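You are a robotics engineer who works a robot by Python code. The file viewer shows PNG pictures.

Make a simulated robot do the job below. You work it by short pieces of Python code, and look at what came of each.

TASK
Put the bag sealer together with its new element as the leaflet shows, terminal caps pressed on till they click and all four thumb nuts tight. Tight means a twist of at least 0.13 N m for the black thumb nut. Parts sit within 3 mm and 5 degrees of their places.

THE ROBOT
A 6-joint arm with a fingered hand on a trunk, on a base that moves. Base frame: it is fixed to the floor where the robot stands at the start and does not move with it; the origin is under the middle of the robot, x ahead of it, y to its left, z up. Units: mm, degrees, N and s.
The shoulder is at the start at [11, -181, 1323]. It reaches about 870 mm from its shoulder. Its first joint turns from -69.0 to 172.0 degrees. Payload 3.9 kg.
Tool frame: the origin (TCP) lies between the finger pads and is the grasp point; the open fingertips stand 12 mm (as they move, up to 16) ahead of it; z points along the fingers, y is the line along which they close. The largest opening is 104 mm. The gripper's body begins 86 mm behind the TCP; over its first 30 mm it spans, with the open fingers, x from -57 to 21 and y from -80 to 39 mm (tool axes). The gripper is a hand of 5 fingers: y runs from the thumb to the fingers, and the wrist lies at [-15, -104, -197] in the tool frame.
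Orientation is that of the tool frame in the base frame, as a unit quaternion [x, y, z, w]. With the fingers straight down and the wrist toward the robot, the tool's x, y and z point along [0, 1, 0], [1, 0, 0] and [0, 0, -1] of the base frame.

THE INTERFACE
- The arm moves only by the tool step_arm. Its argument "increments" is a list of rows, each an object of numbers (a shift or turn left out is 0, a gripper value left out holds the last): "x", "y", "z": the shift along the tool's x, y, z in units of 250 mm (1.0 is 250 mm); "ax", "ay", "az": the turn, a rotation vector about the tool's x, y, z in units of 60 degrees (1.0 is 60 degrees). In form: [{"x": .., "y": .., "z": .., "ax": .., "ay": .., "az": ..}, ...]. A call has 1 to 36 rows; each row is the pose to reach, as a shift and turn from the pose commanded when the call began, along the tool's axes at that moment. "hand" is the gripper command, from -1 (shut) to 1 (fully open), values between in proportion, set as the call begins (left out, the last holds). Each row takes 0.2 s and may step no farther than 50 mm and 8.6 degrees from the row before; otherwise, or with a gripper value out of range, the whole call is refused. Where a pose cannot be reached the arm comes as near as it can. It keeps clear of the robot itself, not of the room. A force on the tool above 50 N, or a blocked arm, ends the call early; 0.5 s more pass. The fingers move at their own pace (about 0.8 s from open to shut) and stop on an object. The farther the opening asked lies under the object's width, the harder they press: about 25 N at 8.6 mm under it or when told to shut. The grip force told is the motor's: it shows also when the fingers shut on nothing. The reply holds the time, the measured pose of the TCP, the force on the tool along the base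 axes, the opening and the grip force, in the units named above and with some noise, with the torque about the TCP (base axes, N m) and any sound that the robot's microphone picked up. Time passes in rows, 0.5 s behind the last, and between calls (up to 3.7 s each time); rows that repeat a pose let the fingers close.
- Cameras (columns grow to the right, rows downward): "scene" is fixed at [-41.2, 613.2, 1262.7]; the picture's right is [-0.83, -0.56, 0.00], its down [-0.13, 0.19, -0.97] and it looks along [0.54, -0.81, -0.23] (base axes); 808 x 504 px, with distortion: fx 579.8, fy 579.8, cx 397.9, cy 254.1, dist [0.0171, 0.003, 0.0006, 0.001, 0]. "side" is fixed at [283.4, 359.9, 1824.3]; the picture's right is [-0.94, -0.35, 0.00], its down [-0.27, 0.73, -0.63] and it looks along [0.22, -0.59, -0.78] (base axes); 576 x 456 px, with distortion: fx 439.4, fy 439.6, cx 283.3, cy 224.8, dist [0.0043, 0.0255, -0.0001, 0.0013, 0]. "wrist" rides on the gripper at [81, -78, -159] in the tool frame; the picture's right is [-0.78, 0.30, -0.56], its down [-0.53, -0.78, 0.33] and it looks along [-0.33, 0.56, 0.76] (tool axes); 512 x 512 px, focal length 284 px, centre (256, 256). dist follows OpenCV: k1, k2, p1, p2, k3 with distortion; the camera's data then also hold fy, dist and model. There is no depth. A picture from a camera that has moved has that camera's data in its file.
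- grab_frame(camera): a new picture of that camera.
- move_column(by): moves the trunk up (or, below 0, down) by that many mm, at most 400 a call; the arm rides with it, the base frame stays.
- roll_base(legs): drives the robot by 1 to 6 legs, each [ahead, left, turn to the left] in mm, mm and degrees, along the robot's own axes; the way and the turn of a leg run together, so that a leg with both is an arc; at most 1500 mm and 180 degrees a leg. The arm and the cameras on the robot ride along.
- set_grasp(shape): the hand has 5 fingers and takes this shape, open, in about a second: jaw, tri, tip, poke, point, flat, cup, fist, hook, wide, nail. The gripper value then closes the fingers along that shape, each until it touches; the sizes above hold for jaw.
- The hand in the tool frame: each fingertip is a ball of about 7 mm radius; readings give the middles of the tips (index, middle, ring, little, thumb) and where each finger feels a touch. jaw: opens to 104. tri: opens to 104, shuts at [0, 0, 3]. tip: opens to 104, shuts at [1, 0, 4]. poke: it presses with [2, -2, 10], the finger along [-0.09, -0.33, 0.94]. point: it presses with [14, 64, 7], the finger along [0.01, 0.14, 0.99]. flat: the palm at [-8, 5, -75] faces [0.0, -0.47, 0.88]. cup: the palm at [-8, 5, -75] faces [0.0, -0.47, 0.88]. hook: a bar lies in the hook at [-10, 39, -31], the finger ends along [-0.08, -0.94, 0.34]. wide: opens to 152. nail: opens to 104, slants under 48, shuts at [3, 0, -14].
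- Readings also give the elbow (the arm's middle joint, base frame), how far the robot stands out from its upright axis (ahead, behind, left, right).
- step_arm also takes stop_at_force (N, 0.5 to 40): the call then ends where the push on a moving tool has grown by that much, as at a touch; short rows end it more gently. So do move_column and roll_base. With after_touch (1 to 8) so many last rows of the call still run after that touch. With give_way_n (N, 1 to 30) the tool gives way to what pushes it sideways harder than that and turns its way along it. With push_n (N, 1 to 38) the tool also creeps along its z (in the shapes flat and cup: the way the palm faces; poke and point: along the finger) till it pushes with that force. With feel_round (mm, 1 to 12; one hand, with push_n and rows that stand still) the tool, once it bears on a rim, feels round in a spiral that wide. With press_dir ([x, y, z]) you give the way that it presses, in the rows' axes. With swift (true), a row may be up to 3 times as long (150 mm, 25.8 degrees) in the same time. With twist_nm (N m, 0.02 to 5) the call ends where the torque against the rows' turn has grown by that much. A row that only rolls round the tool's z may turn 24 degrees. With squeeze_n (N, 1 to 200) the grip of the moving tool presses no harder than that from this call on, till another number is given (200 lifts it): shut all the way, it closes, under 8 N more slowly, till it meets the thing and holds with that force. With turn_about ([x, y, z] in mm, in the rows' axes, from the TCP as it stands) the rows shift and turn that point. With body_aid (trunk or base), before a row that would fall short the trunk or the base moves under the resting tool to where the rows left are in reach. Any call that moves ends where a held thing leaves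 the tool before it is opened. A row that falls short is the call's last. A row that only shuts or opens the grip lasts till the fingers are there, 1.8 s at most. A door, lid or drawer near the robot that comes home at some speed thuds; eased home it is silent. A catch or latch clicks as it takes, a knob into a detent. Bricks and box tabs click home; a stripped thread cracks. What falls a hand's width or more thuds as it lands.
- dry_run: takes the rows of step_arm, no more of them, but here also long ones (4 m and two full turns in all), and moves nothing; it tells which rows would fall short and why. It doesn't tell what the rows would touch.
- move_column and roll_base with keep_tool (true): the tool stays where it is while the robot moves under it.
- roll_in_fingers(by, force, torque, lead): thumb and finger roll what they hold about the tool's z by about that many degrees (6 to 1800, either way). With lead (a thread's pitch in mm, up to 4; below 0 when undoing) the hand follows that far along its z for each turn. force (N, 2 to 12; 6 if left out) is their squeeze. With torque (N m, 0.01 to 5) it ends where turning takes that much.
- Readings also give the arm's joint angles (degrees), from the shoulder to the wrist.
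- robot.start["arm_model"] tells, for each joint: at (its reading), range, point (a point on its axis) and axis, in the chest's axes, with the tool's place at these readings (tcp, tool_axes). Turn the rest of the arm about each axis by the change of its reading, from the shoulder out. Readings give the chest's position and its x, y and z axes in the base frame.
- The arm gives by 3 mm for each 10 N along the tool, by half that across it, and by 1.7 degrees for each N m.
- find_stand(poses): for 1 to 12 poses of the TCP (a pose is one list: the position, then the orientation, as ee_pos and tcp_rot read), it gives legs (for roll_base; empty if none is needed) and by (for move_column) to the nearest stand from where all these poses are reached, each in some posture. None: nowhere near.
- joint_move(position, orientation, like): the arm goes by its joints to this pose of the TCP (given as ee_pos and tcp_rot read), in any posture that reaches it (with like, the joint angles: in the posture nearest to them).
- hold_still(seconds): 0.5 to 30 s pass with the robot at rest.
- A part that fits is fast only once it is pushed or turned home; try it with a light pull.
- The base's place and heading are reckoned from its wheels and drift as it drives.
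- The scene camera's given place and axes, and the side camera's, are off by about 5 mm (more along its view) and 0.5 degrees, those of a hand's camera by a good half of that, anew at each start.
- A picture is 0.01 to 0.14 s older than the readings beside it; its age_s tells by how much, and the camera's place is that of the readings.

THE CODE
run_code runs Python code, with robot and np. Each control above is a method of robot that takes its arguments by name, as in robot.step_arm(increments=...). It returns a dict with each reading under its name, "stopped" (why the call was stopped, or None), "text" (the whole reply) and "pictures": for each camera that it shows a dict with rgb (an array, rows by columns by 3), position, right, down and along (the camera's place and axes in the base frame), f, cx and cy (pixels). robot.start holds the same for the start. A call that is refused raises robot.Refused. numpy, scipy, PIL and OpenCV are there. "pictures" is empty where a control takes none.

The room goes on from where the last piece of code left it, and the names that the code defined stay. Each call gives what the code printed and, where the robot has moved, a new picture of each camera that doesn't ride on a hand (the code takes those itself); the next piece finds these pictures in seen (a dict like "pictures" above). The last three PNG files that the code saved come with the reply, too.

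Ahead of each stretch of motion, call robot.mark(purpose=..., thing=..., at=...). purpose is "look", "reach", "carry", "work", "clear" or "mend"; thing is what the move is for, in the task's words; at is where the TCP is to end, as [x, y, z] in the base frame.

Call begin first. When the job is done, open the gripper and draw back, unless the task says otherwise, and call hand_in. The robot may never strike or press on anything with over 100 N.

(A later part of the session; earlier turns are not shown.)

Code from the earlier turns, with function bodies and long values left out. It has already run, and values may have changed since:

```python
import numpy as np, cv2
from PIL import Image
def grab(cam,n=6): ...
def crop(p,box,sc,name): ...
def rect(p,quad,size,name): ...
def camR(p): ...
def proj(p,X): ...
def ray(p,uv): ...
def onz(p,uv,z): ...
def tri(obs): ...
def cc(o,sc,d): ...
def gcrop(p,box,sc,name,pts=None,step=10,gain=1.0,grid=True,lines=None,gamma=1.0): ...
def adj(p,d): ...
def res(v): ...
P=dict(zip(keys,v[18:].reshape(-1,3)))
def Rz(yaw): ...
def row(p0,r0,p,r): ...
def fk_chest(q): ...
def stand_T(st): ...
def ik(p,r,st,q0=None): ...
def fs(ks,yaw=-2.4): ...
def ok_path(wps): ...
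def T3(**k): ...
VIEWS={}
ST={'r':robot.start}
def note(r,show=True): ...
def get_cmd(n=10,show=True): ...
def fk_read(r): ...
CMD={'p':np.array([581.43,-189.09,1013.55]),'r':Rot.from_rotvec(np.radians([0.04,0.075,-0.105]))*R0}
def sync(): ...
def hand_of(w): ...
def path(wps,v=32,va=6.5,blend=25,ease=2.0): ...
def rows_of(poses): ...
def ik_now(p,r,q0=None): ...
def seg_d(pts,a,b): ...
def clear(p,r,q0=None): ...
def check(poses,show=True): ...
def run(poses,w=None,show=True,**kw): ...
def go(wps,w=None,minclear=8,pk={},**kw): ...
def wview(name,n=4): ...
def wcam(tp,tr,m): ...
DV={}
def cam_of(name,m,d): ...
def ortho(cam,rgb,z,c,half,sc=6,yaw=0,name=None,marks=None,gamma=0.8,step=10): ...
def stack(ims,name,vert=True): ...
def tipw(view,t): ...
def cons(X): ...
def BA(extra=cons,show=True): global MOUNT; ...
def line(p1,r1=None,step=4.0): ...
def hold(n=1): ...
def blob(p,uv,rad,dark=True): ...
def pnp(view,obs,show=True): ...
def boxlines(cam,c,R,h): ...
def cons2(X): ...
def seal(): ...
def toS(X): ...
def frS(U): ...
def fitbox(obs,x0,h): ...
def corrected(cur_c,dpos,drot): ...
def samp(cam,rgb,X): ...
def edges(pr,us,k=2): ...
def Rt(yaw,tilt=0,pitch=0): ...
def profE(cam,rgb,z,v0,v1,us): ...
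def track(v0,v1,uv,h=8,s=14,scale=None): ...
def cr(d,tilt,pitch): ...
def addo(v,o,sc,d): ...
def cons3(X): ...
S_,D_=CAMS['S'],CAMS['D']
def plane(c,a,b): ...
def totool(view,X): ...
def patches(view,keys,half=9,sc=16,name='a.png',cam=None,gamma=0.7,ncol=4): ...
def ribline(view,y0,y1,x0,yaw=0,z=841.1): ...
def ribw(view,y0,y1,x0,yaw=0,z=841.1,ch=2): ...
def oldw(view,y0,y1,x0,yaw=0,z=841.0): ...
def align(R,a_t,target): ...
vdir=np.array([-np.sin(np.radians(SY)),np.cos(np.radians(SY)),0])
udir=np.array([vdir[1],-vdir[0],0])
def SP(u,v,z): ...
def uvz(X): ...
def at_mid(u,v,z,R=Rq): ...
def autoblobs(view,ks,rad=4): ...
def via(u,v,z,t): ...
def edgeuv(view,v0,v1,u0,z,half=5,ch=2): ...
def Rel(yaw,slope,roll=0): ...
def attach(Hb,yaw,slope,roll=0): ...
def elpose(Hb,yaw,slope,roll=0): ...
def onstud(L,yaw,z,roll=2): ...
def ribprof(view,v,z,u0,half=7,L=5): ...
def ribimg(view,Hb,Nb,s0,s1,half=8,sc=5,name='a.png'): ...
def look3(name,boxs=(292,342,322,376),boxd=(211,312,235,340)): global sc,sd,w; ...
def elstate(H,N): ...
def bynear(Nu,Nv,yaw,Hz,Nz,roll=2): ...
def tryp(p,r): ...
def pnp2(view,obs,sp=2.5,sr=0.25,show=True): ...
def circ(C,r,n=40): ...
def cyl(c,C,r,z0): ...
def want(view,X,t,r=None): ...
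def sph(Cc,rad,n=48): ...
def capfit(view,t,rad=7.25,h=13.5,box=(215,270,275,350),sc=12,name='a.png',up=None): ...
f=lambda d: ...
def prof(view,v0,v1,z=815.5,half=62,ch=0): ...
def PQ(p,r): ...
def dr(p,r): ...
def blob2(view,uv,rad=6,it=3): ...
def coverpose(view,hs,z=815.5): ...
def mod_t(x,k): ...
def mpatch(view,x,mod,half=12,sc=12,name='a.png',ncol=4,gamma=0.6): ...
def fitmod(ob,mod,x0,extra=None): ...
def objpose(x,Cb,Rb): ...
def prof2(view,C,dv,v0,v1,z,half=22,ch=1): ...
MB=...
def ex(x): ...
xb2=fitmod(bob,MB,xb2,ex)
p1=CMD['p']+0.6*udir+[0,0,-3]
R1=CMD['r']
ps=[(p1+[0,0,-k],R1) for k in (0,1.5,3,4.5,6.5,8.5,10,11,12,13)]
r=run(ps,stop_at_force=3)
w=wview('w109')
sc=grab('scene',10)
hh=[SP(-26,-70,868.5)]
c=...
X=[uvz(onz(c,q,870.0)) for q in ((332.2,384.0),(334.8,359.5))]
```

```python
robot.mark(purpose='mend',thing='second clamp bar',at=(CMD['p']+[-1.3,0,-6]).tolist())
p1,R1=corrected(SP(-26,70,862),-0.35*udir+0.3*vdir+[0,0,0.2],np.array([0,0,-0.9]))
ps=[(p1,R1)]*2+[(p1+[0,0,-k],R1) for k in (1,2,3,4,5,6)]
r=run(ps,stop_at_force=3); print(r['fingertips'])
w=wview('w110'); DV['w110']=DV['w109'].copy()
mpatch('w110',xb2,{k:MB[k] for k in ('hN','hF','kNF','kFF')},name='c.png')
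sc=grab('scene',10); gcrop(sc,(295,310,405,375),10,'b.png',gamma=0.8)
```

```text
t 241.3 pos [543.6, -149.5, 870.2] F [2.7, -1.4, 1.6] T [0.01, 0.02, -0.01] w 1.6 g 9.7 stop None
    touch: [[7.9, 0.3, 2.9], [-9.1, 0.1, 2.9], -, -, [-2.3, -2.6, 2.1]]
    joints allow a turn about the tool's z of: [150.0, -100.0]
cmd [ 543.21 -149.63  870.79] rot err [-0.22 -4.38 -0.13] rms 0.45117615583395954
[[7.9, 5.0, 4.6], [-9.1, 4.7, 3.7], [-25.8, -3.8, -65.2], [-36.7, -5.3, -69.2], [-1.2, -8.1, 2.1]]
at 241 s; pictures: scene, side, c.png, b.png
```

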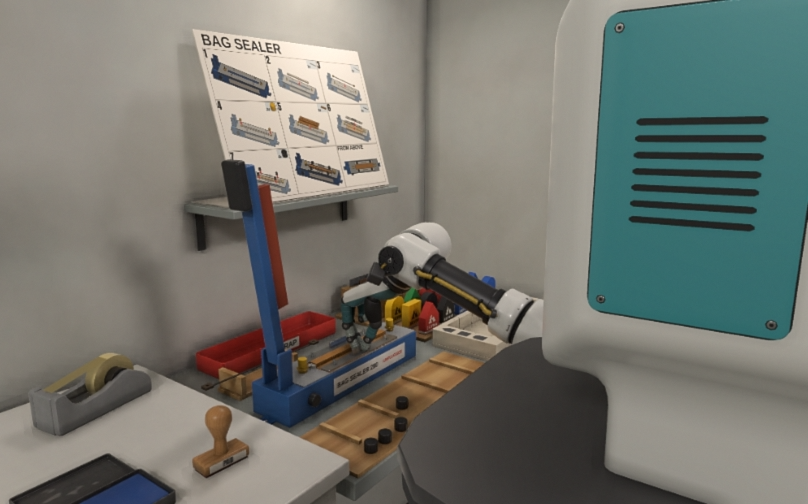

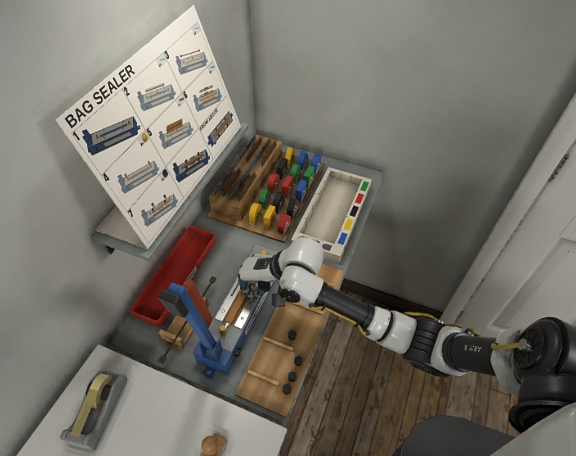

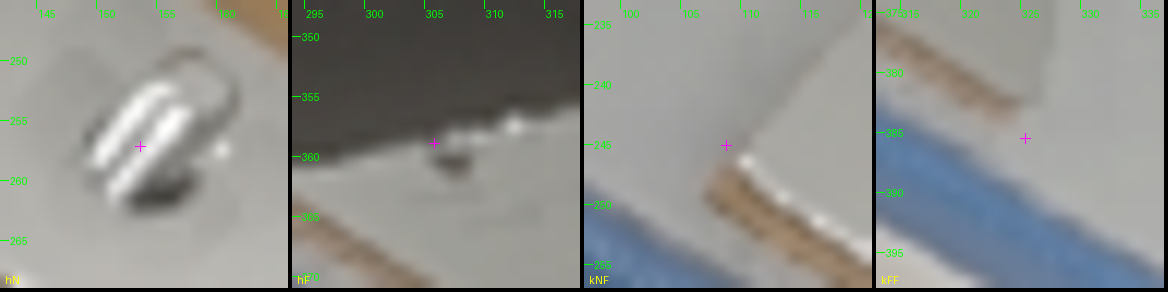

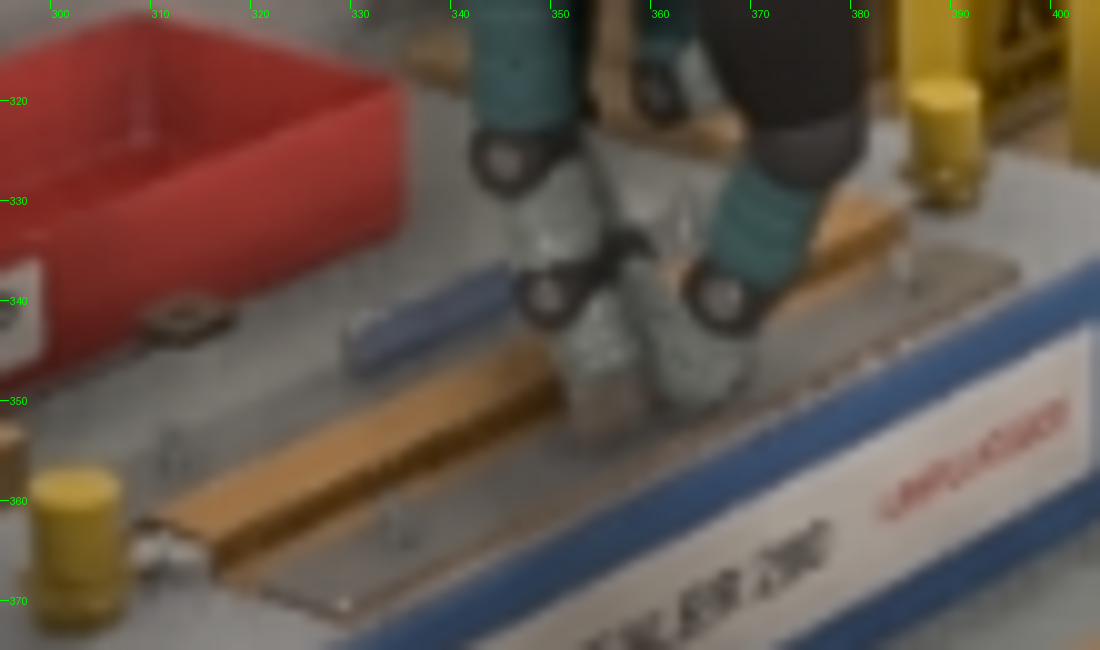

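```python
ST_={'NF':(-26,70),'NB':(26,70),'FF':(-26,-70),'FB':(26,-70)}
qn=np.array(ST['r']['joint angles'])
for k,(u,v) in ST_.items():
    for sgn in (1,-1):
        q=qn.copy()
        for yaw in (20,40,55,70,90,105):
            q,e,o,pt=clear(SP(u,v,874),Rt(sgn*yaw),q)
            if yaw>=40: print(k,sgn*yaw,q.round(0).astype(int).tolist(),round(e,1),o, dr(SP(u,v,874),Rt(sgn*yaw))[:60])
```

```text
NF 40 [27, 19, 0, 87, 42, -84, -38] 0.0 {'lever': ('kn', 42), 'shelf': ('hand', 158)} every row is in reach
NF 55 [31, 20, 0, 80, 49, -90, -53] 0.0 {'lever': ('kn', 39), 'shelf': ('hand', 149)} every row is in reach
NF 70 [38, 20, 0, 70, 53, -97, -69] 0.0 {'lever': ('kn', 40), 'shelf': ('hous', 134)} every row is in reach
NF 90 [47, 17, 0, 54, 50, -105, -91] 0.0 {'lever': ('kn', 36), 'shelf': ('hous', 98)} every row is in reach
NF 105 [58, 14, 0, 35, 42, -108, -111] 0.0 {'lever': ('kn', 29), 'shelf': ('hous', 63)} every row is in reach
NF -40 [23, -2, 0, 87, -25, -80, 38] 0.0 {'lever': ('cam', 4), 'shelf': ('cam', 163)} every row is in reach
NF -55 [26, -4, 0, 81, -34, -84, 53] 0.0 {'lever': ('cam', -23), 'shelf': ('cam', 136)} every row is in reach
NF -70 [30, -5, 0, 74, -40, -89, 68] 0.0 {'lever': ('cam', -19), 'shelf': ('cam', 106)} every row is in reach
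NF -90 [36, -6, 0, 63, -42, -98, 87] 0.0 {'lever': ('hous', -11), 'shelf': ('cam', 64)} every row is in reach
NF -105 [42, -6, 0, 53, -40, -104, 102] 0.0 {'lever': ('hous', -37), 'shelf': ('cam', 38)} every row is in reach
NB 40 [38, 16, 0, 70, 39, -80, -44] 0.0 {'lever': ('kn', 52), 'shelf': ('hand', 114)} every row is in reach
NB 55 [44, 17, 0, 60, 45, -86, -61] 0.0 {'lever': ('kn', 45), 'shelf': ('hand', 103)} every row is in reach
NB 70 [53, 16, 0, 44, 46, -90, -79] 0.0 {'lever': ('kn', 40), 'shelf': ('hous', 78)} every row is in reach
NB 90 [67, 14, 0, 19, 41, -91, -104] 12.8 {'lever': ('kn', 38), 'shelf': ('hous', 49)} would fall short: row 1 (row 1: the arm is stretched; short 
NB 105 [67, 13, 0, 18, 37, -96, -116] 27.6 {'lever': ('kn', 38), 'shelf': ('hous', 45)} would fall short: row 1 (row 1: the arm is stretched; short 
NB -40 [32, -1, 0, 72, -25, -75, 41] 0.0 {'lever': ('cam', -21), 'shelf': ('cam', 116)} every row is in reach
NB -55 [35, -3, 0, 66, -33, -79, 56] 0.0 {'lever': ('hous', -9), 'shelf': ('cam', 91)} every row is in reach
NB -70 [40, -4, 0, 57, -39, -84, 72] 0.0 {'lever': ('hous', -28), 'shelf': ('cam', 65)} every row is in reach
NB -90 [48, -5, 0, 42, -40, -91, 94] 0.0 {'lever': ('hous', -44), 'shelf': ('cam', 27)} every row is in reach
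NB -105 [58, -5, 0, 23, -37, -93, 111] 0.0 {'lever': ('hous', -33), 'shelf': ('cam', 9)} every row is in reach
FF 40 [33, 35, 0, 68, 59, -80, -52] 0.0 {'lever': ('kn', 175), 'shelf': ('hand', 160)} every row is in reach
FF 55 [41, 33, 0, 56, 60, -88, -71] 0.0 {'lever': ('kn', 171), 'shelf': ('hand', 151)} every row is in reach
FF 70 [56, 30, 0, 33, 54, -94, -93] 0.0 {'lever': ('kn', 170), 'shelf': ('hous', 115)} every row is in reach
FF 90 [64, 27, 0, 20, 45, -98, -115] 17.7 {'lever': ('kn', 169), 'shelf': ('hous', 95)} would fall short: row 1 (row 1: the arm is stretched; short 
FF 105 [65, 25, 0, 19, 39, -102, -127] 30.1 {'lever': ('kn', 159), 'shelf': ('hous', 86)} would fall short: row 1 (row 1: the arm is stretched; short 
FF -40 [23, 19, 0, 83, -4, -76, 37] 0.0 {'lever': ('cam', 87), 'shelf': ('cam', 157)} every row is in reach
FF -55 [26, 15, 0, 79, -14, -80, 51] 0.0 {'lever': ('cam', 79), 'shelf': ('cam', 126)} every row is in reach
FF -70 [30, 13, 0, 72, -22, -86, 64] 0.0 {'lever': ('hous', 58), 'shelf': ('cam', 94)} every row is in reach
FF -90 [37, 10, 0, 61, -29, -93, 82] 0.0 {'lever': ('hous', 31), 'shelf': ('cam', 59)} every row is in reach
FF -105 [43, 9, 0, 50, -30, -97, 96] 0.0 {'lever': ('hous', 22), 'shelf': ('cam', 40)} every row is in reach
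FB 40 [50, 28, 0, 43, 51, -77, -63] 0.0 {'lever': ('kn', 179), 'shelf': ('hand', 116)} every row is in reach
FB 55 [64, 27, 0, 20, 49, -79, -86] 9.1 {'lever': ('kn', 173), 'shelf': ('hous', 96)} would fall short: row 1 (row 1: the arm is stretched; short 
FB 70 [64, 27, 0, 20, 48, -84, -98] 26.3 {'lever': ('kn', 170), 'shelf': ('hous', 93)} would fall short: row 1 (row 1: the arm is stretched; short 
FB 90 [66, 25, 0, 19, 43, -91, -114] 46.9 {'lever': ('kn', 171), 'shelf': ('hous', 85)} would fall short: row 1 (row 1: the arm is stretched; short 
FB 105 [67, 24, 0, 18, 37, -96, -126] 59.8 {'lever': ('kn', 165), 'shelf': ('hous', 77)} would fall short: row 1 (row 1: the arm is stretched; short 
FB -40 [34, 16, 0, 67, -7, -70, 35] 0.0 {'lever': ('hous', 79), 'shelf': ('cam', 108)} every row is in reach
FB -55 [37, 13, 0, 62, -17, -74, 51] 0.0 {'lever': ('hous', 55), 'shelf': ('cam', 76)} every row is in reach
FB -70 [41, 11, 0, 54, -25, -78, 66] 0.0 {'lever': ('hous', 35), 'shelf': ('cam', 46)} every row is in reach
FB -90 [50, 9, 0, 37, -31, -83, 86] 0.0 {'lever': ('hous', 23), 'shelf': ('cam', 16)} every row is in reach
FB -105 [67, 8, 0, 4, -34, -78, 107] 0.3 {'lever': ('hous', 23), 'shelf': ('cam', 8)} every row is in reach
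at 241 s; pictures: scene, side
```

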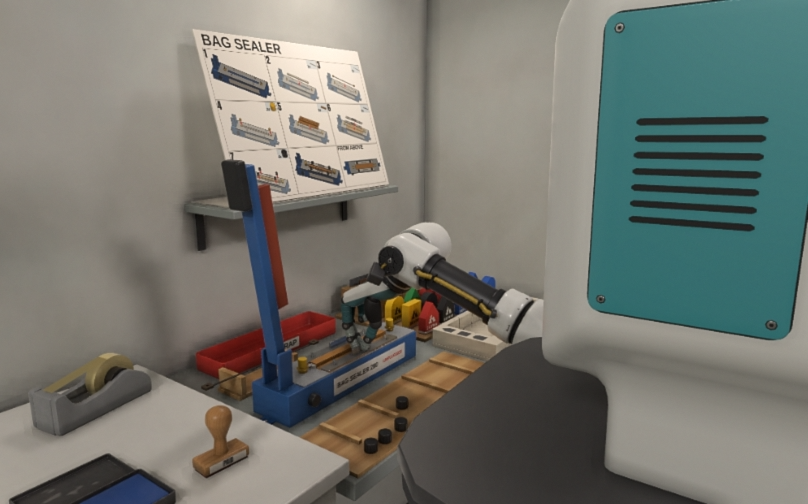

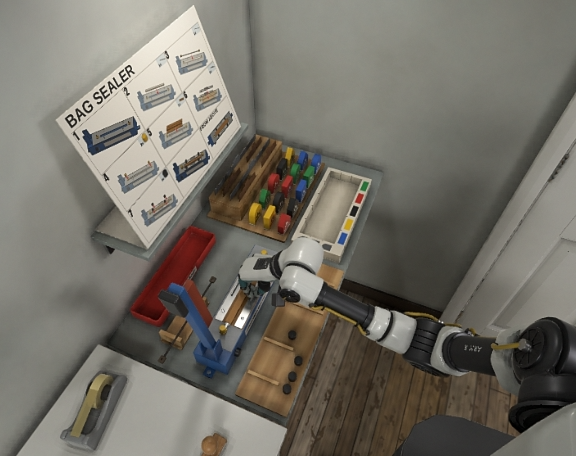

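```python
p0=CMD['p'].copy()+0.3*udir; Rr=CMD['r']
robot.mark(purpose='clear',thing='second clamp bar',at=(p0+[-15,5,40]).tolist())
ps=[(p0,Rr),(p0+[0,0,2],Rr),(p0+[0,0,12],Rr),(p0+[-3,1,26],Rt(3,0,-3)),(p0+[-14,6,38],Rt(7,0,-2))]
r=run(ps,w=10)
RN=Rt(45,0,0); tn=np.array([0.6,-0.8,0.0])
pg=P['n2']-RN.apply(tn); ph=pg+[0,0,17]
robot.mark(purpose='reach',thing='thumb nut',at=pg.tolist())
r=note(robot.set_grasp(shape='tip'))
ps=path([(np.array([430,-75,890.]),Rt(36,0,0)),(ph+[0,0,14],RN),(ph,RN)],v=34,blend=16); worst,tx=check(ps); assert 'every row' in tx
r=run(ps,w=27); print(r['fingertips'])
w=wview('w111'); DV['w111']=np.r_[np.array(r['ee_pos'])-CMD['p']+[0,1,1],0,0,-0.3]
org=patches('w111',['n2','n3','n4','n1','capA'],half=20,sc=7,gamma=0.55)
Image.fromarray(w['rgb']).resize((1024,1024),Image.BICUBIC).save('b.png')
sc=grab('scene',10); gcrop(sc,(295,310,405,375),10,'c.png',gamma=0.8)
```

```text
t 243.4 pos [530.9, -143.6, 908.6] F [0.3, 0.9, -0.4] T [-0.04, 0.03, -0.04] w 11.4 g 0.0 stop None
    joints allow a turn about the tool's z of: [130.0, -110.0]
t 244.3 pos [531.2, -143.7, 908.3] F [-0.6, 0.6, -0.3] T [0.02, -0.01, -0.02] w 95.6 g 0.2 stop None
9 rows {'lever': ('kn', 91), 'shelf': ('kn', 160)} q [ -5.  27.   0. 119.  48. -78. -30.] elbow [  16. -128.  977.] every row is in reach
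t 246.9 pos [388.3, -47.0, 839.0] F [0.3, 0.6, -0.7] T [-0.05, 0.02, -0.01] w 27.4 g 0.0 stop None
    joints allow a turn about the tool's z of: [50.0, -60.0]
[[0.2, 19.5, 4.4], [-9.6, -3.7, -47.4], [-25.2, -7.0, -56.1], [-36.0, -7.9, -61.3], [-0.6, -21.8, 2.9]]
at 247 s; pictures: scene, side, a.png, b.png, c.png
```

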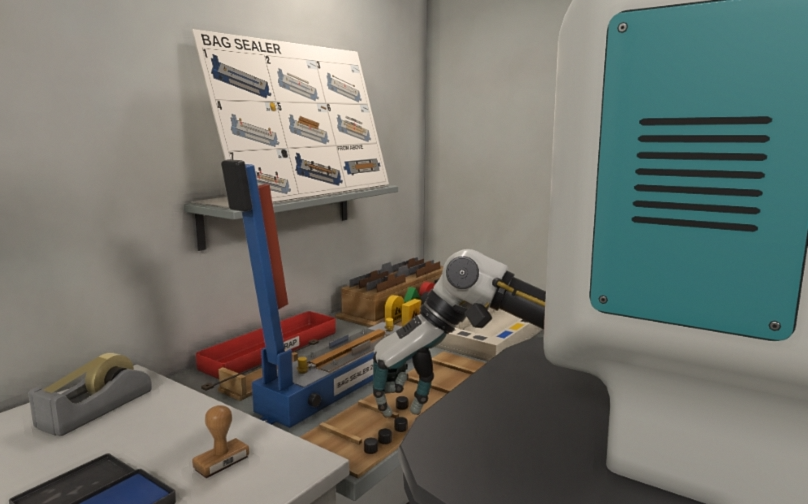

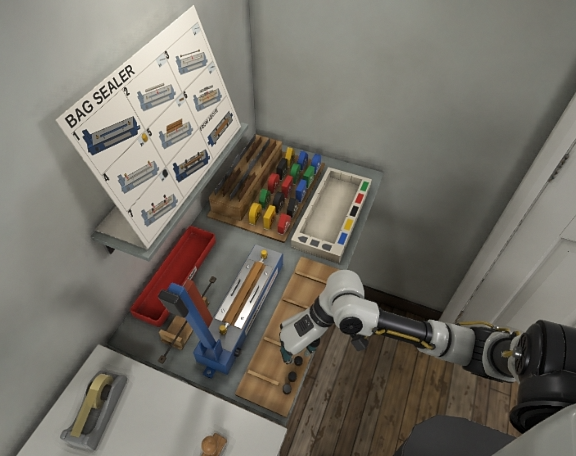

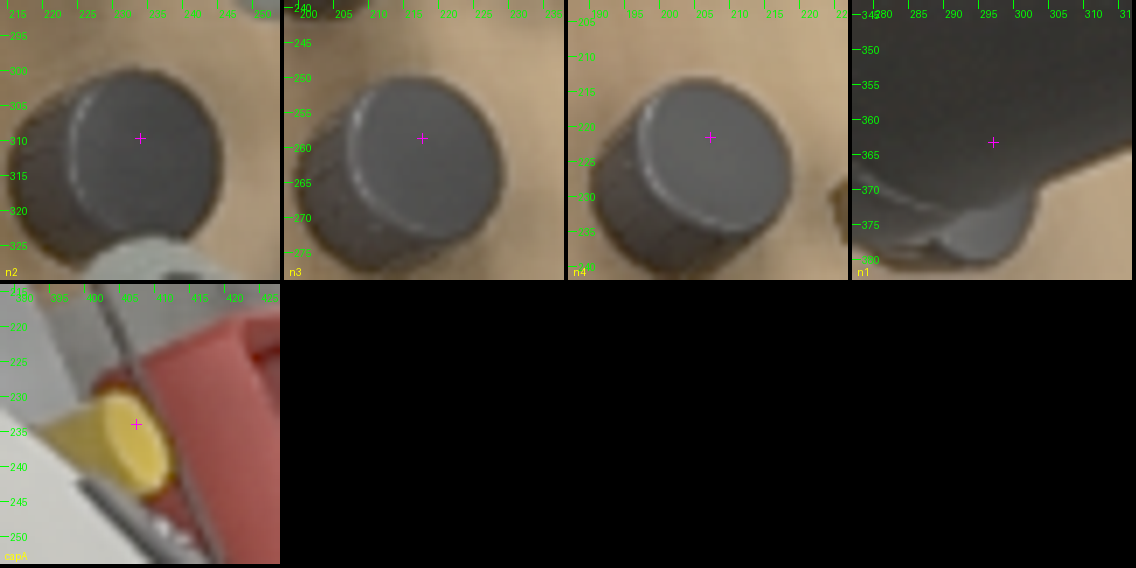

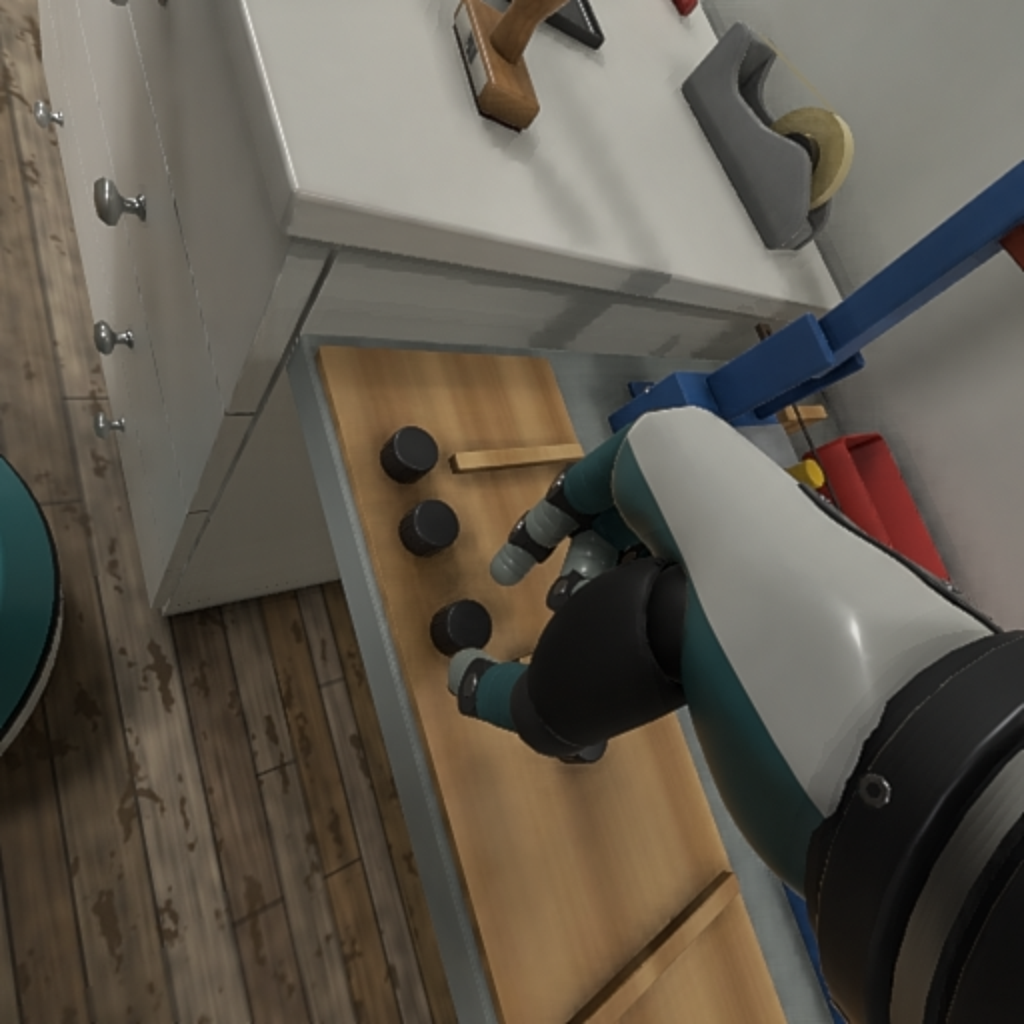

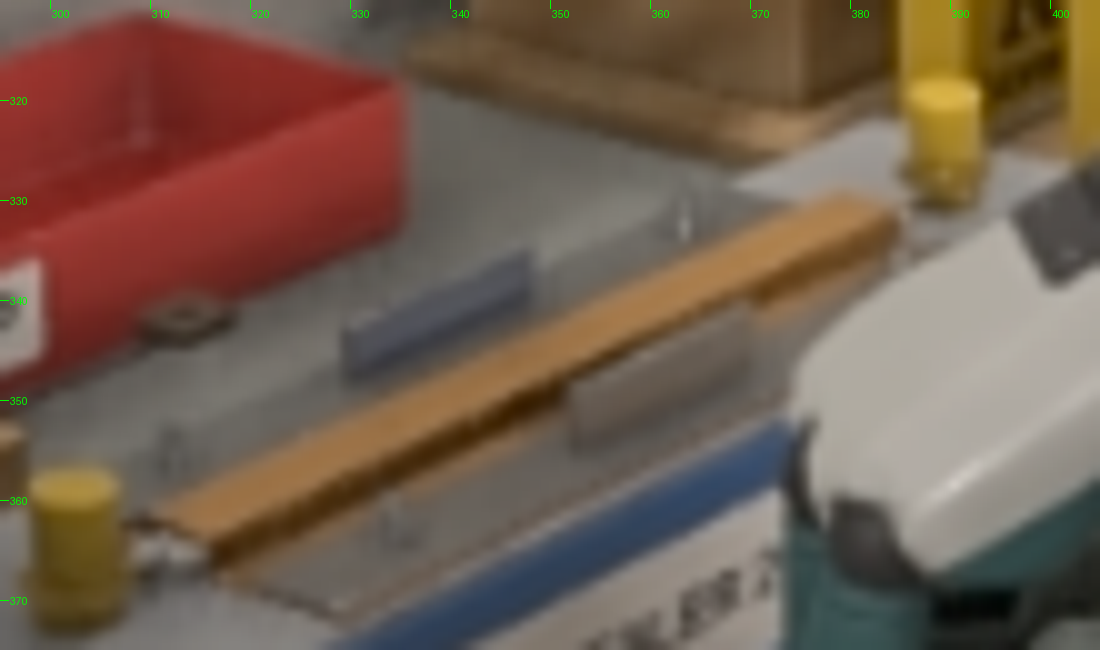

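```python
Image.fromarray(VIEWS['w111']['rgb']).resize((1024,1024),Image.BICUBIC).save('b.png')
print(list(DV)[-5:], DV.get('w111'))
```

```text
['w106', 'w108', 'w109', 'w110', 'w111'] [-0.31 -1.53  0.54  0.    0.   -0.3 ]
at 247 s; pictures: b.png
```

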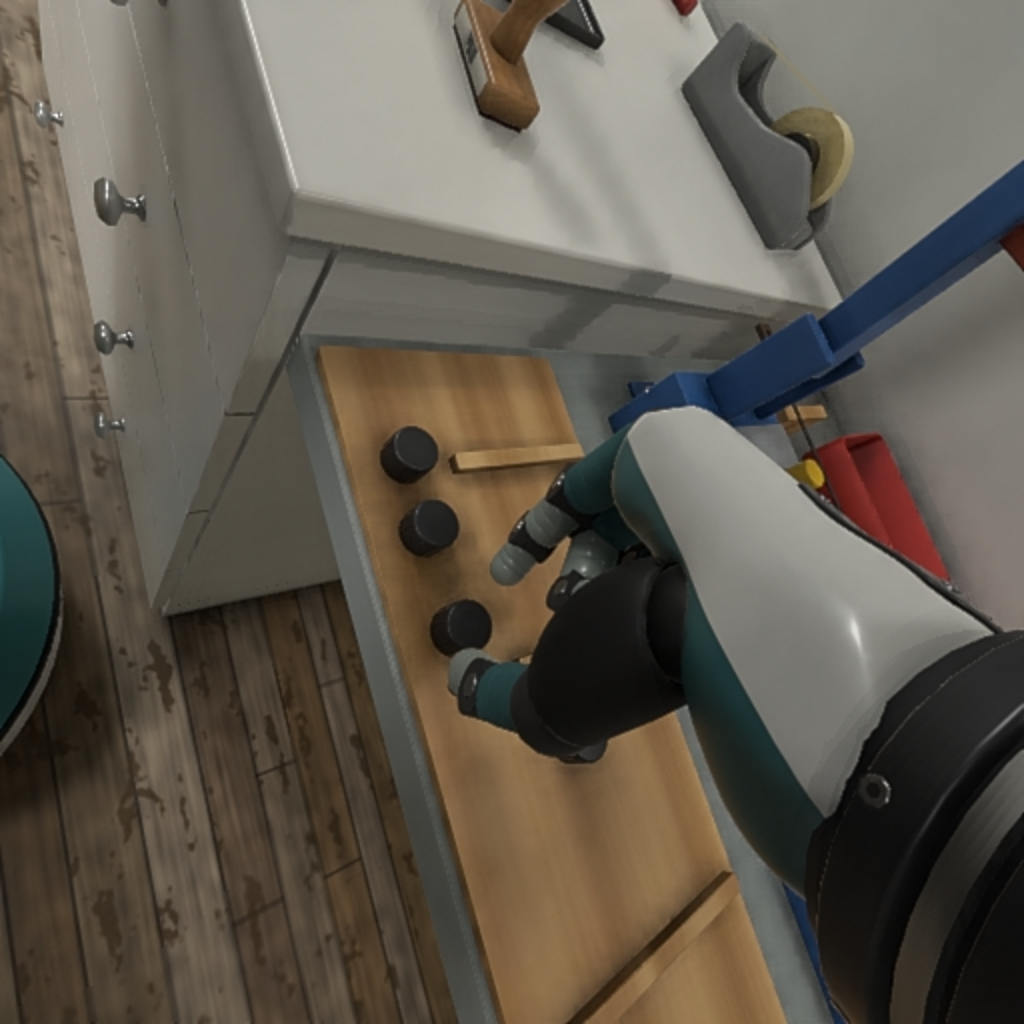

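```python
c=pnp2('w111',{'n2':(234.6,312.3),'n3':(218.4,261.4),'n4':(208.0,224.2),'capA':(407.6,236.4)})
L=[]
for k in ('n2','n3','n4'): L+=cyl(c,P[k],9.75,808)
gcrop(VIEWS['w111'],(180,200,290,350),7,'a.png',lines=L,gamma=0.55)
print(totool('w111',P['n2']), want('w111',P['n2'],(0.6,-0.8,0)))
print(VIEWS['w111']['read']['fingertips'])
```

```text
w111 [-0.53  0.3   1.39  0.06 -0.04 -0.15] {'n2': [-0.1, 0.1], 'n3': [-0.0, -0.1], 'n4': [0.1, 0.0], 'capA': [0.0, 0.0]}
[ 0.01 -0.66 18.39] [389.14 -44.78 821.07]
[[0.2, 19.5, 4.4], [-9.6, -3.7, -47.4], [-25.2, -7.0, -56.1], [-36.0, -7.9, -61.3], [-0.6, -21.8, 2.9]]
at 247 s; pictures: a.png
```

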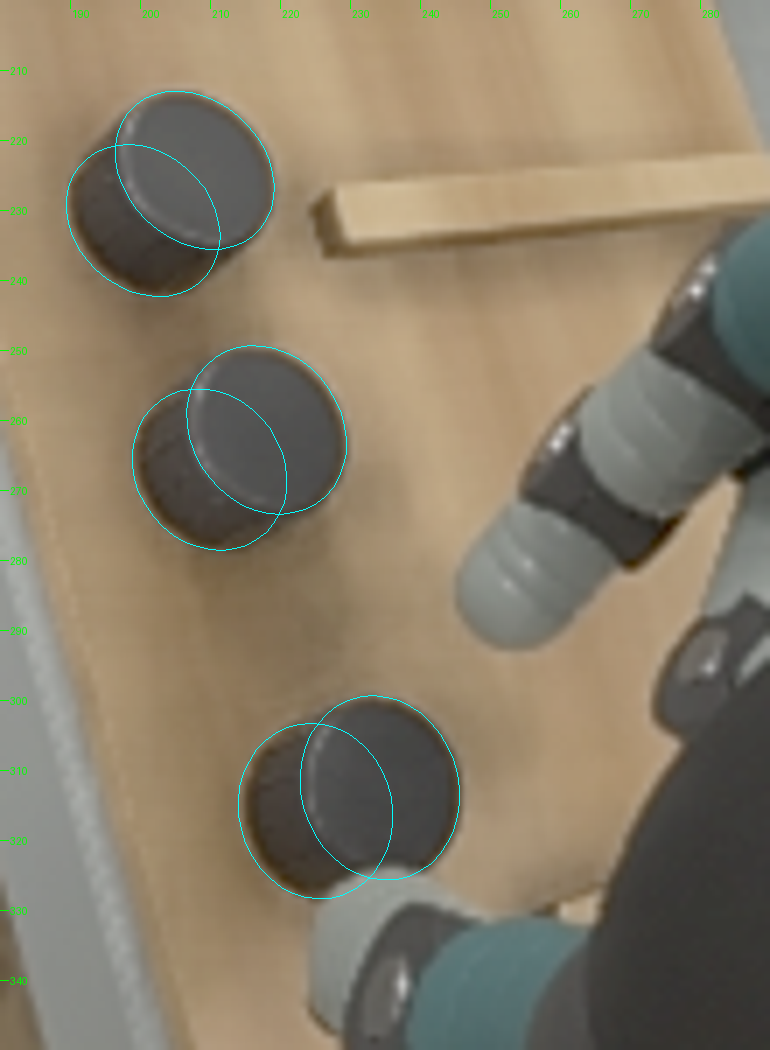

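```python
RN=CMD['r']
tgt=np.array([389.0,-45.8,821.1])
robot.mark(purpose='reach',thing='thumb nut',at=tgt.tolist())
ps=path([(tgt,RN)],v=8,ease=1)
r=run(ps,stop_at_force=6)
wview('w112'); DV['w112']=DV['w111'].copy()
org=patches('w112',['n2','n3','n4','capA'],half=18,sc=8)
print(org,CMD['p'])
```

```text
t 248.2 pos [388.2, -44.0, 822.1] F [0.6, -0.6, 0.3] T [0.0, -0.02, -0.04] w 27.5 g 0.1 stop None
    joints allow a turn about the tool's z of: [50.0, -60.0]
cmd [388.68 -45.82 821.16] rot err [-0.03 -0.03 44.99] rms 0.433929006730805
{'n2': (229, 288), 'n3': (211, 234), 'n4': (200, 194), 'capA': (407, 210)} [388.68 -45.82 821.16]
at 248 s; pictures: scene, side, a.png
```

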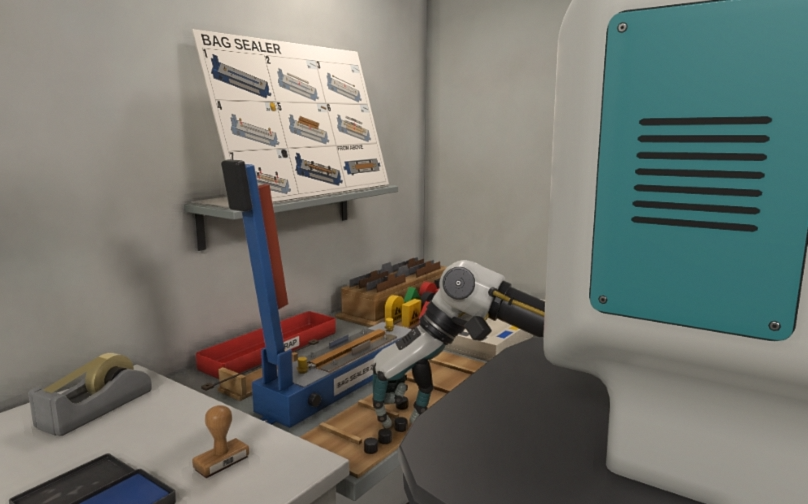

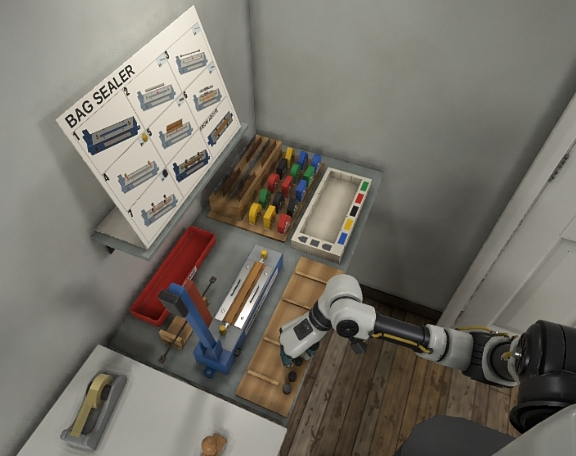

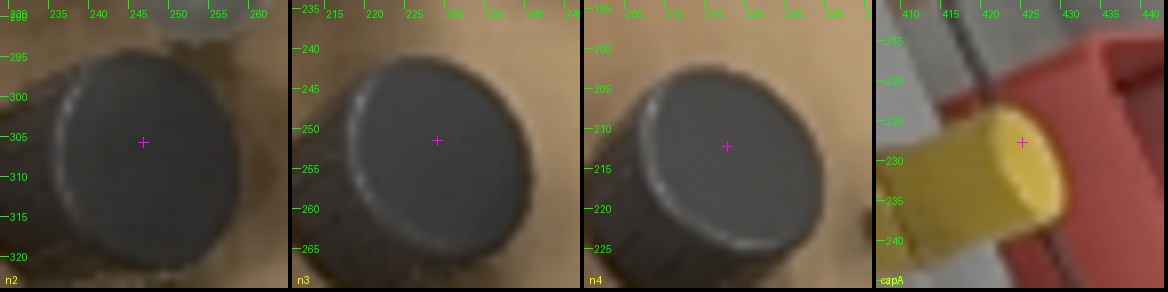

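```python
c=pnp2('w112',{'n2':(246.9,307.8),'n3':(229.5,253.9),'n4':(218.4,213.7),'capA':(426.0,230.2)})
t=totool('w112',P['n2']);print(t, want('w112',P['n2'],(0.6,-0.8,0)))
capfit('w112',t,rad=9.75,h=14.5,box=(205,265,285,355),sc=10)
print(ST['r']['text'])
```

```text
w112 [ 0.01  1.67  1.43 -0.07 -0.06  0.1 ] {'n2': [0.1, 0.1], 'n3': [-0.0, -0.6], 'n4': [-0.0, 0.3], 'capA': [0.0, -0.1]}
[ 0.44 -1.08  0.13] [388.6  -46.14 821.03]
time_s: 248.2
ee_pos: [388.2, -44.0, 822.1]
tcp_rot: [0.381, 0.925, 0.002, 0.002]
wrist_force: [0.6, -0.6, 0.3]
torque: [0.0, -0.02, -0.04]
width: 27.5
gripper_force: 0.1
shape: tip
fingertips: [[0.2, 19.5, 4.4], [-9.6, -3.7, -47.4], [-25.2, -7.0, -56.1], [-36.0, -7.9, -61.3], [-0.6, -21.8, 2.9]]
joint angles: [-5.0, 25.6, 0.0, 116.6, 46.8, -76.3, -32.8]
elbow: [15.1, -119.4, 974.3]
joints allow a turn about the tool's z of: [50.0, -60.0]
trunk travel left (down, up): [-376.0, 82.0]
robot x, y, heading: [0.3, 205.1, -0.1]
stands out: [448.0, 284.0, 284.0, 395.0]
chest position: [-24.0, 201.7, 1272.4]
chest axes: [[0.9998, -0.0012, -0.019], [0.0012, 1.0, 0.0028], [0.019, -0.0028, 0.9998]]
at 248 s; pictures: a.png
```

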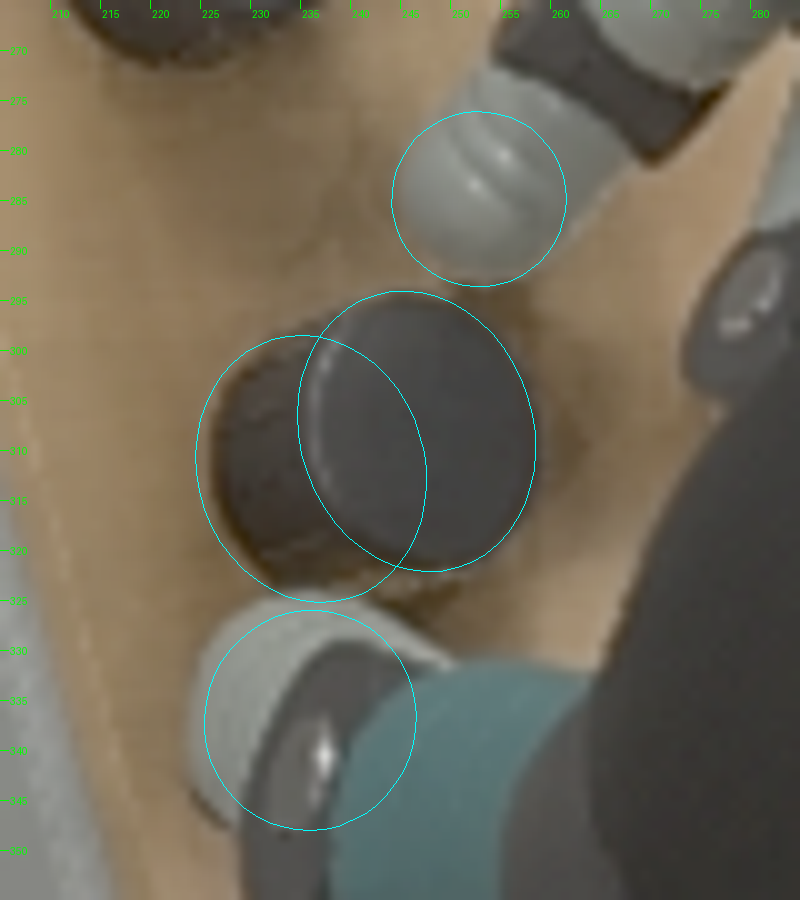

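```python
robot.mark(purpose='reach',thing='thumb nut',at=CMD['p'].tolist())
r=run(hold(1),hand=-1,squeeze_n=5)
print(r['fingertips'])
wview('w113'); DV['w113']=DV['w112'].copy()
capfit('w113',(0.6,-0.8,0),rad=9.75,h=14.5,box=(205,265,285,355),sc=10)
```

```text
t 249.6 pos [388.1, -44.0, 822.0] F [0.1, 0.1, -0.9] T [0.01, -0.01, -0.01] w 17.1 g 5.0 stop None
    mean force: [-0.09, 0.07, -0.05]
    touch: [[-1.7, 10.5, 2.4], -, -, -, [1.4, -10.2, 3.3]]
    joints allow a turn about the tool's z of: [50.0, -60.0]
[[-0.2, 15.1, 3.7], [-8.6, -3.0, -52.1], [-24.8, -6.5, -60.9], [-36.5, -8.1, -65.1], [0.4, -16.9, 2.9]]
at 250 s; pictures: scene, side, a.png
```

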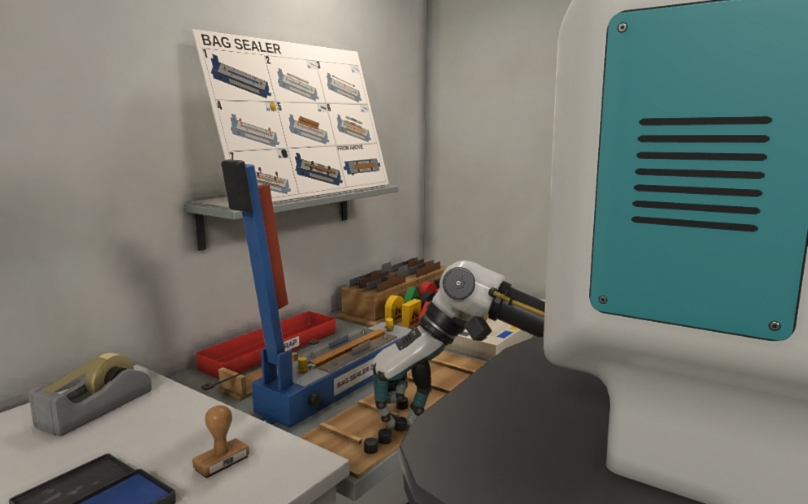

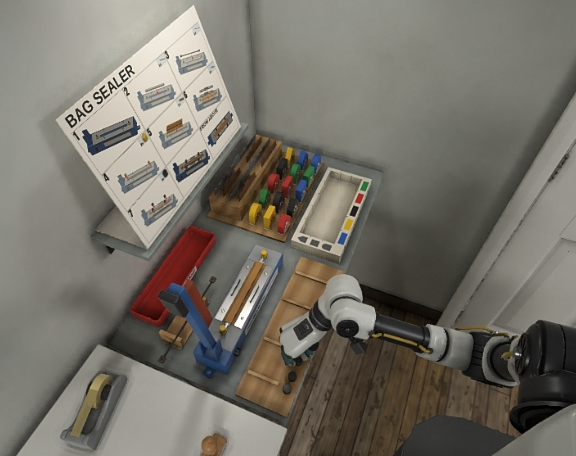

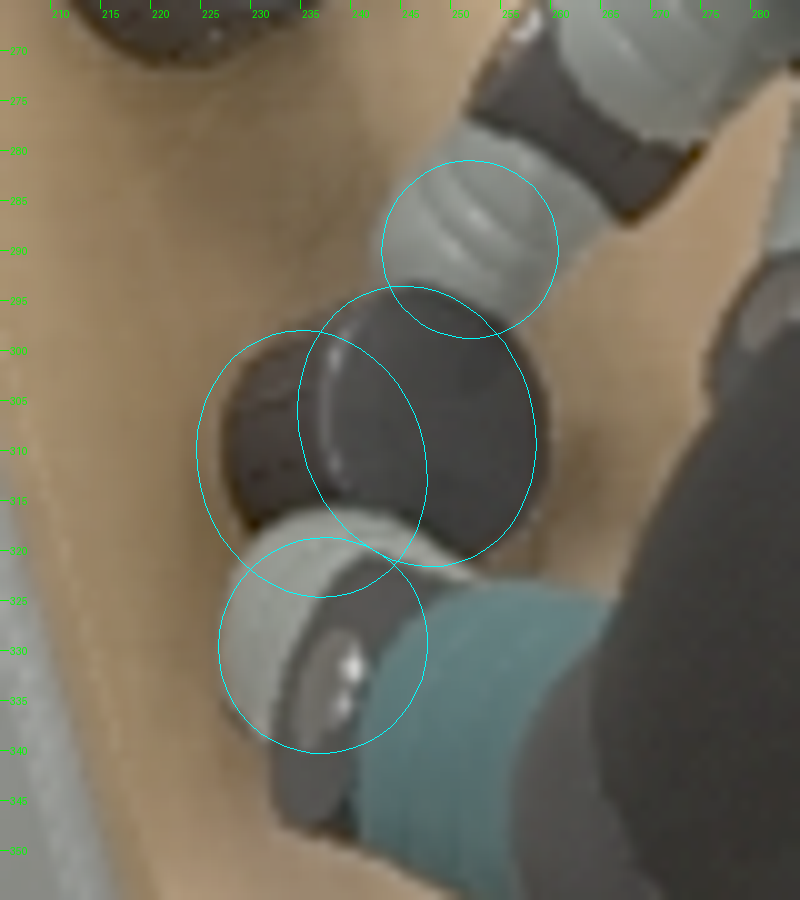

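```python
for yaw in (55,60,65,70):
    for z in (889,873):
        p=np.r_[P['sNB'][:2],z]; q,e,o,pt=clear(p,Rt(yaw)); print(yaw,z,q.round(0),np.round(e,2),o,dr(p,Rt(yaw))[:100])
RB=Rt(62); p0=CMD['p'].copy(); hv=np.r_[P['sNB'][:2],889.0]
ps=path([(p0+[0,0,25],RN),(np.array([450,-55,903]),Rt(50)),(hv+[-8,0,12],RB),(hv,RB)],v=26,blend=18)
check(ps); print(np.array([p for p,r in ps]).round(0))
```

```text
55 889 [ 44.  17.   0.  62.  45. -88. -59.] 0.0 {'lever': ('kn', 39), 'shelf': ('hand', 96)} every row is in reach
55 873 [ 44.  17.   0.  59.  45. -86. -61.] 0.0 {'lever': ('kn', 45), 'shelf': ('hand', 103)} every row is in reach
60 889 [ 47.  17.   0.  57.  46. -89. -65.] 0.0 {'lever': ('kn', 37), 'shelf': ('hand', 92)} every row is in reach
60 873 [ 47.  17.   0.  54.  46. -87. -67.] 0.0 {'lever': ('kn', 43), 'shelf': ('hand', 98)} every row is in reach
65 889 [ 50.  17.   0.  52.  47. -91. -71.] 0.0 {'lever': ('kn', 35), 'shelf': ('hand', 86)} every row is in reach
65 873 [ 50.  16.   0.  49.  46. -89. -73.] 0.0 {'lever': ('kn', 42), 'shelf': ('hous', 89)} every row is in reach
70 889 [ 53.  16.   0.  46.  47. -93. -77.] 0.0 {'lever': ('kn', 33), 'shelf': ('hand', 80)} every row is in reach
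70 873 [ 54.  16.   0.  42.  46. -90. -80.] 0.0 {'lever': ('kn', 41), 'shelf': ('hous', 77)} every row is in reach
13 rows {'lever': ('kn', 24), 'shelf': ('hand', 89)} q [ 48.  17.   0.  55.  46. -90. -67.] elbow [ 266.  -73. 1079.] every row is in reach
[[389. -46. 830.]
 [393. -47. 847.]
 [408. -49. 864.]
 [426. -51. 881.]
 [444. -54. 896.]
 [465. -58. 903.]
 [489. -63. 902.]
 [512. -67. 902.]
 [536. -72. 902.]
 [560. -76. 901.]
 [583. -81. 899.]
 [594. -82. 894.]
 [597. -82. 889.]]
at 250 s; pictures: scene, side
```

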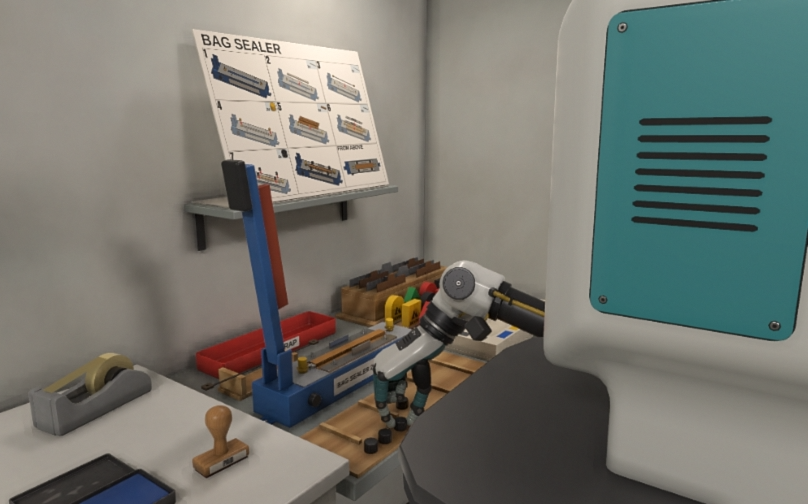

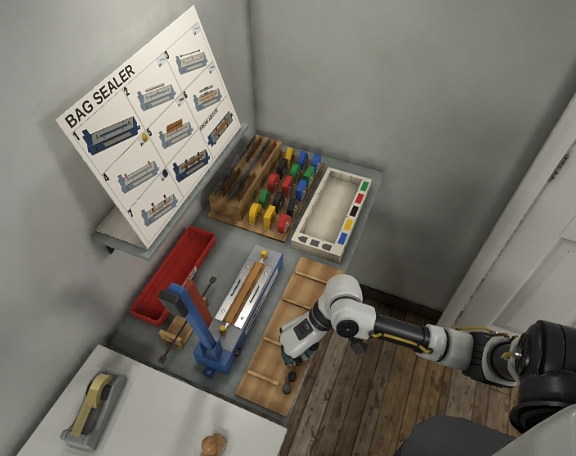

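```python
robot.mark(purpose='carry',thing='thumb nut',at=hv.tolist())
ps=[(p0+[0,0,4],RN)]+ps[:1]+ps[1:]
ps=[(p0+[0,0,4],RN),(p0+[0,0,12],RN)]+path([(p0+[0,0,45],RN),(np.array([450,-55,901]),Rt(50)),(hv+[-8,0,10],RB),(hv,RB)],v=26,blend=18)[1:]
print(np.array([p for p,r in ps]).round(0)[:5])
r=run(ps)
wview('w114'); DV['w114']=np.r_[np.array(r['ee_pos'])-CMD['p'],0,0,0]
Image.fromarray(VIEWS['w114']['rgb']).resize((1024,1024),Image.BICUBIC).save('b.png')
capfit('w114',(-0.15,0,0),rad=10,h=14.5,box=(195,265,285,355),sc=10)
```

```text
[[389. -46. 825.]
 [389. -46. 833.]
 [389. -46. 850.]
 [397. -47. 869.]
 [417. -50. 882.]]
t 253.5 pos [597.7, -82.0, 886.7] F [-0.1, -0.3, -0.2] T [-0.01, -0.01, 0.01] w 17.5 g 4.8 stop None
    touch: [[-0.6, 10.0, 2.1], -, -, -, [0.2, -9.7, 2.3]]
    joints allow a turn about the tool's z of: [170.0, -10.0]
at 254 s; pictures: scene, side, b.png, a.png
```

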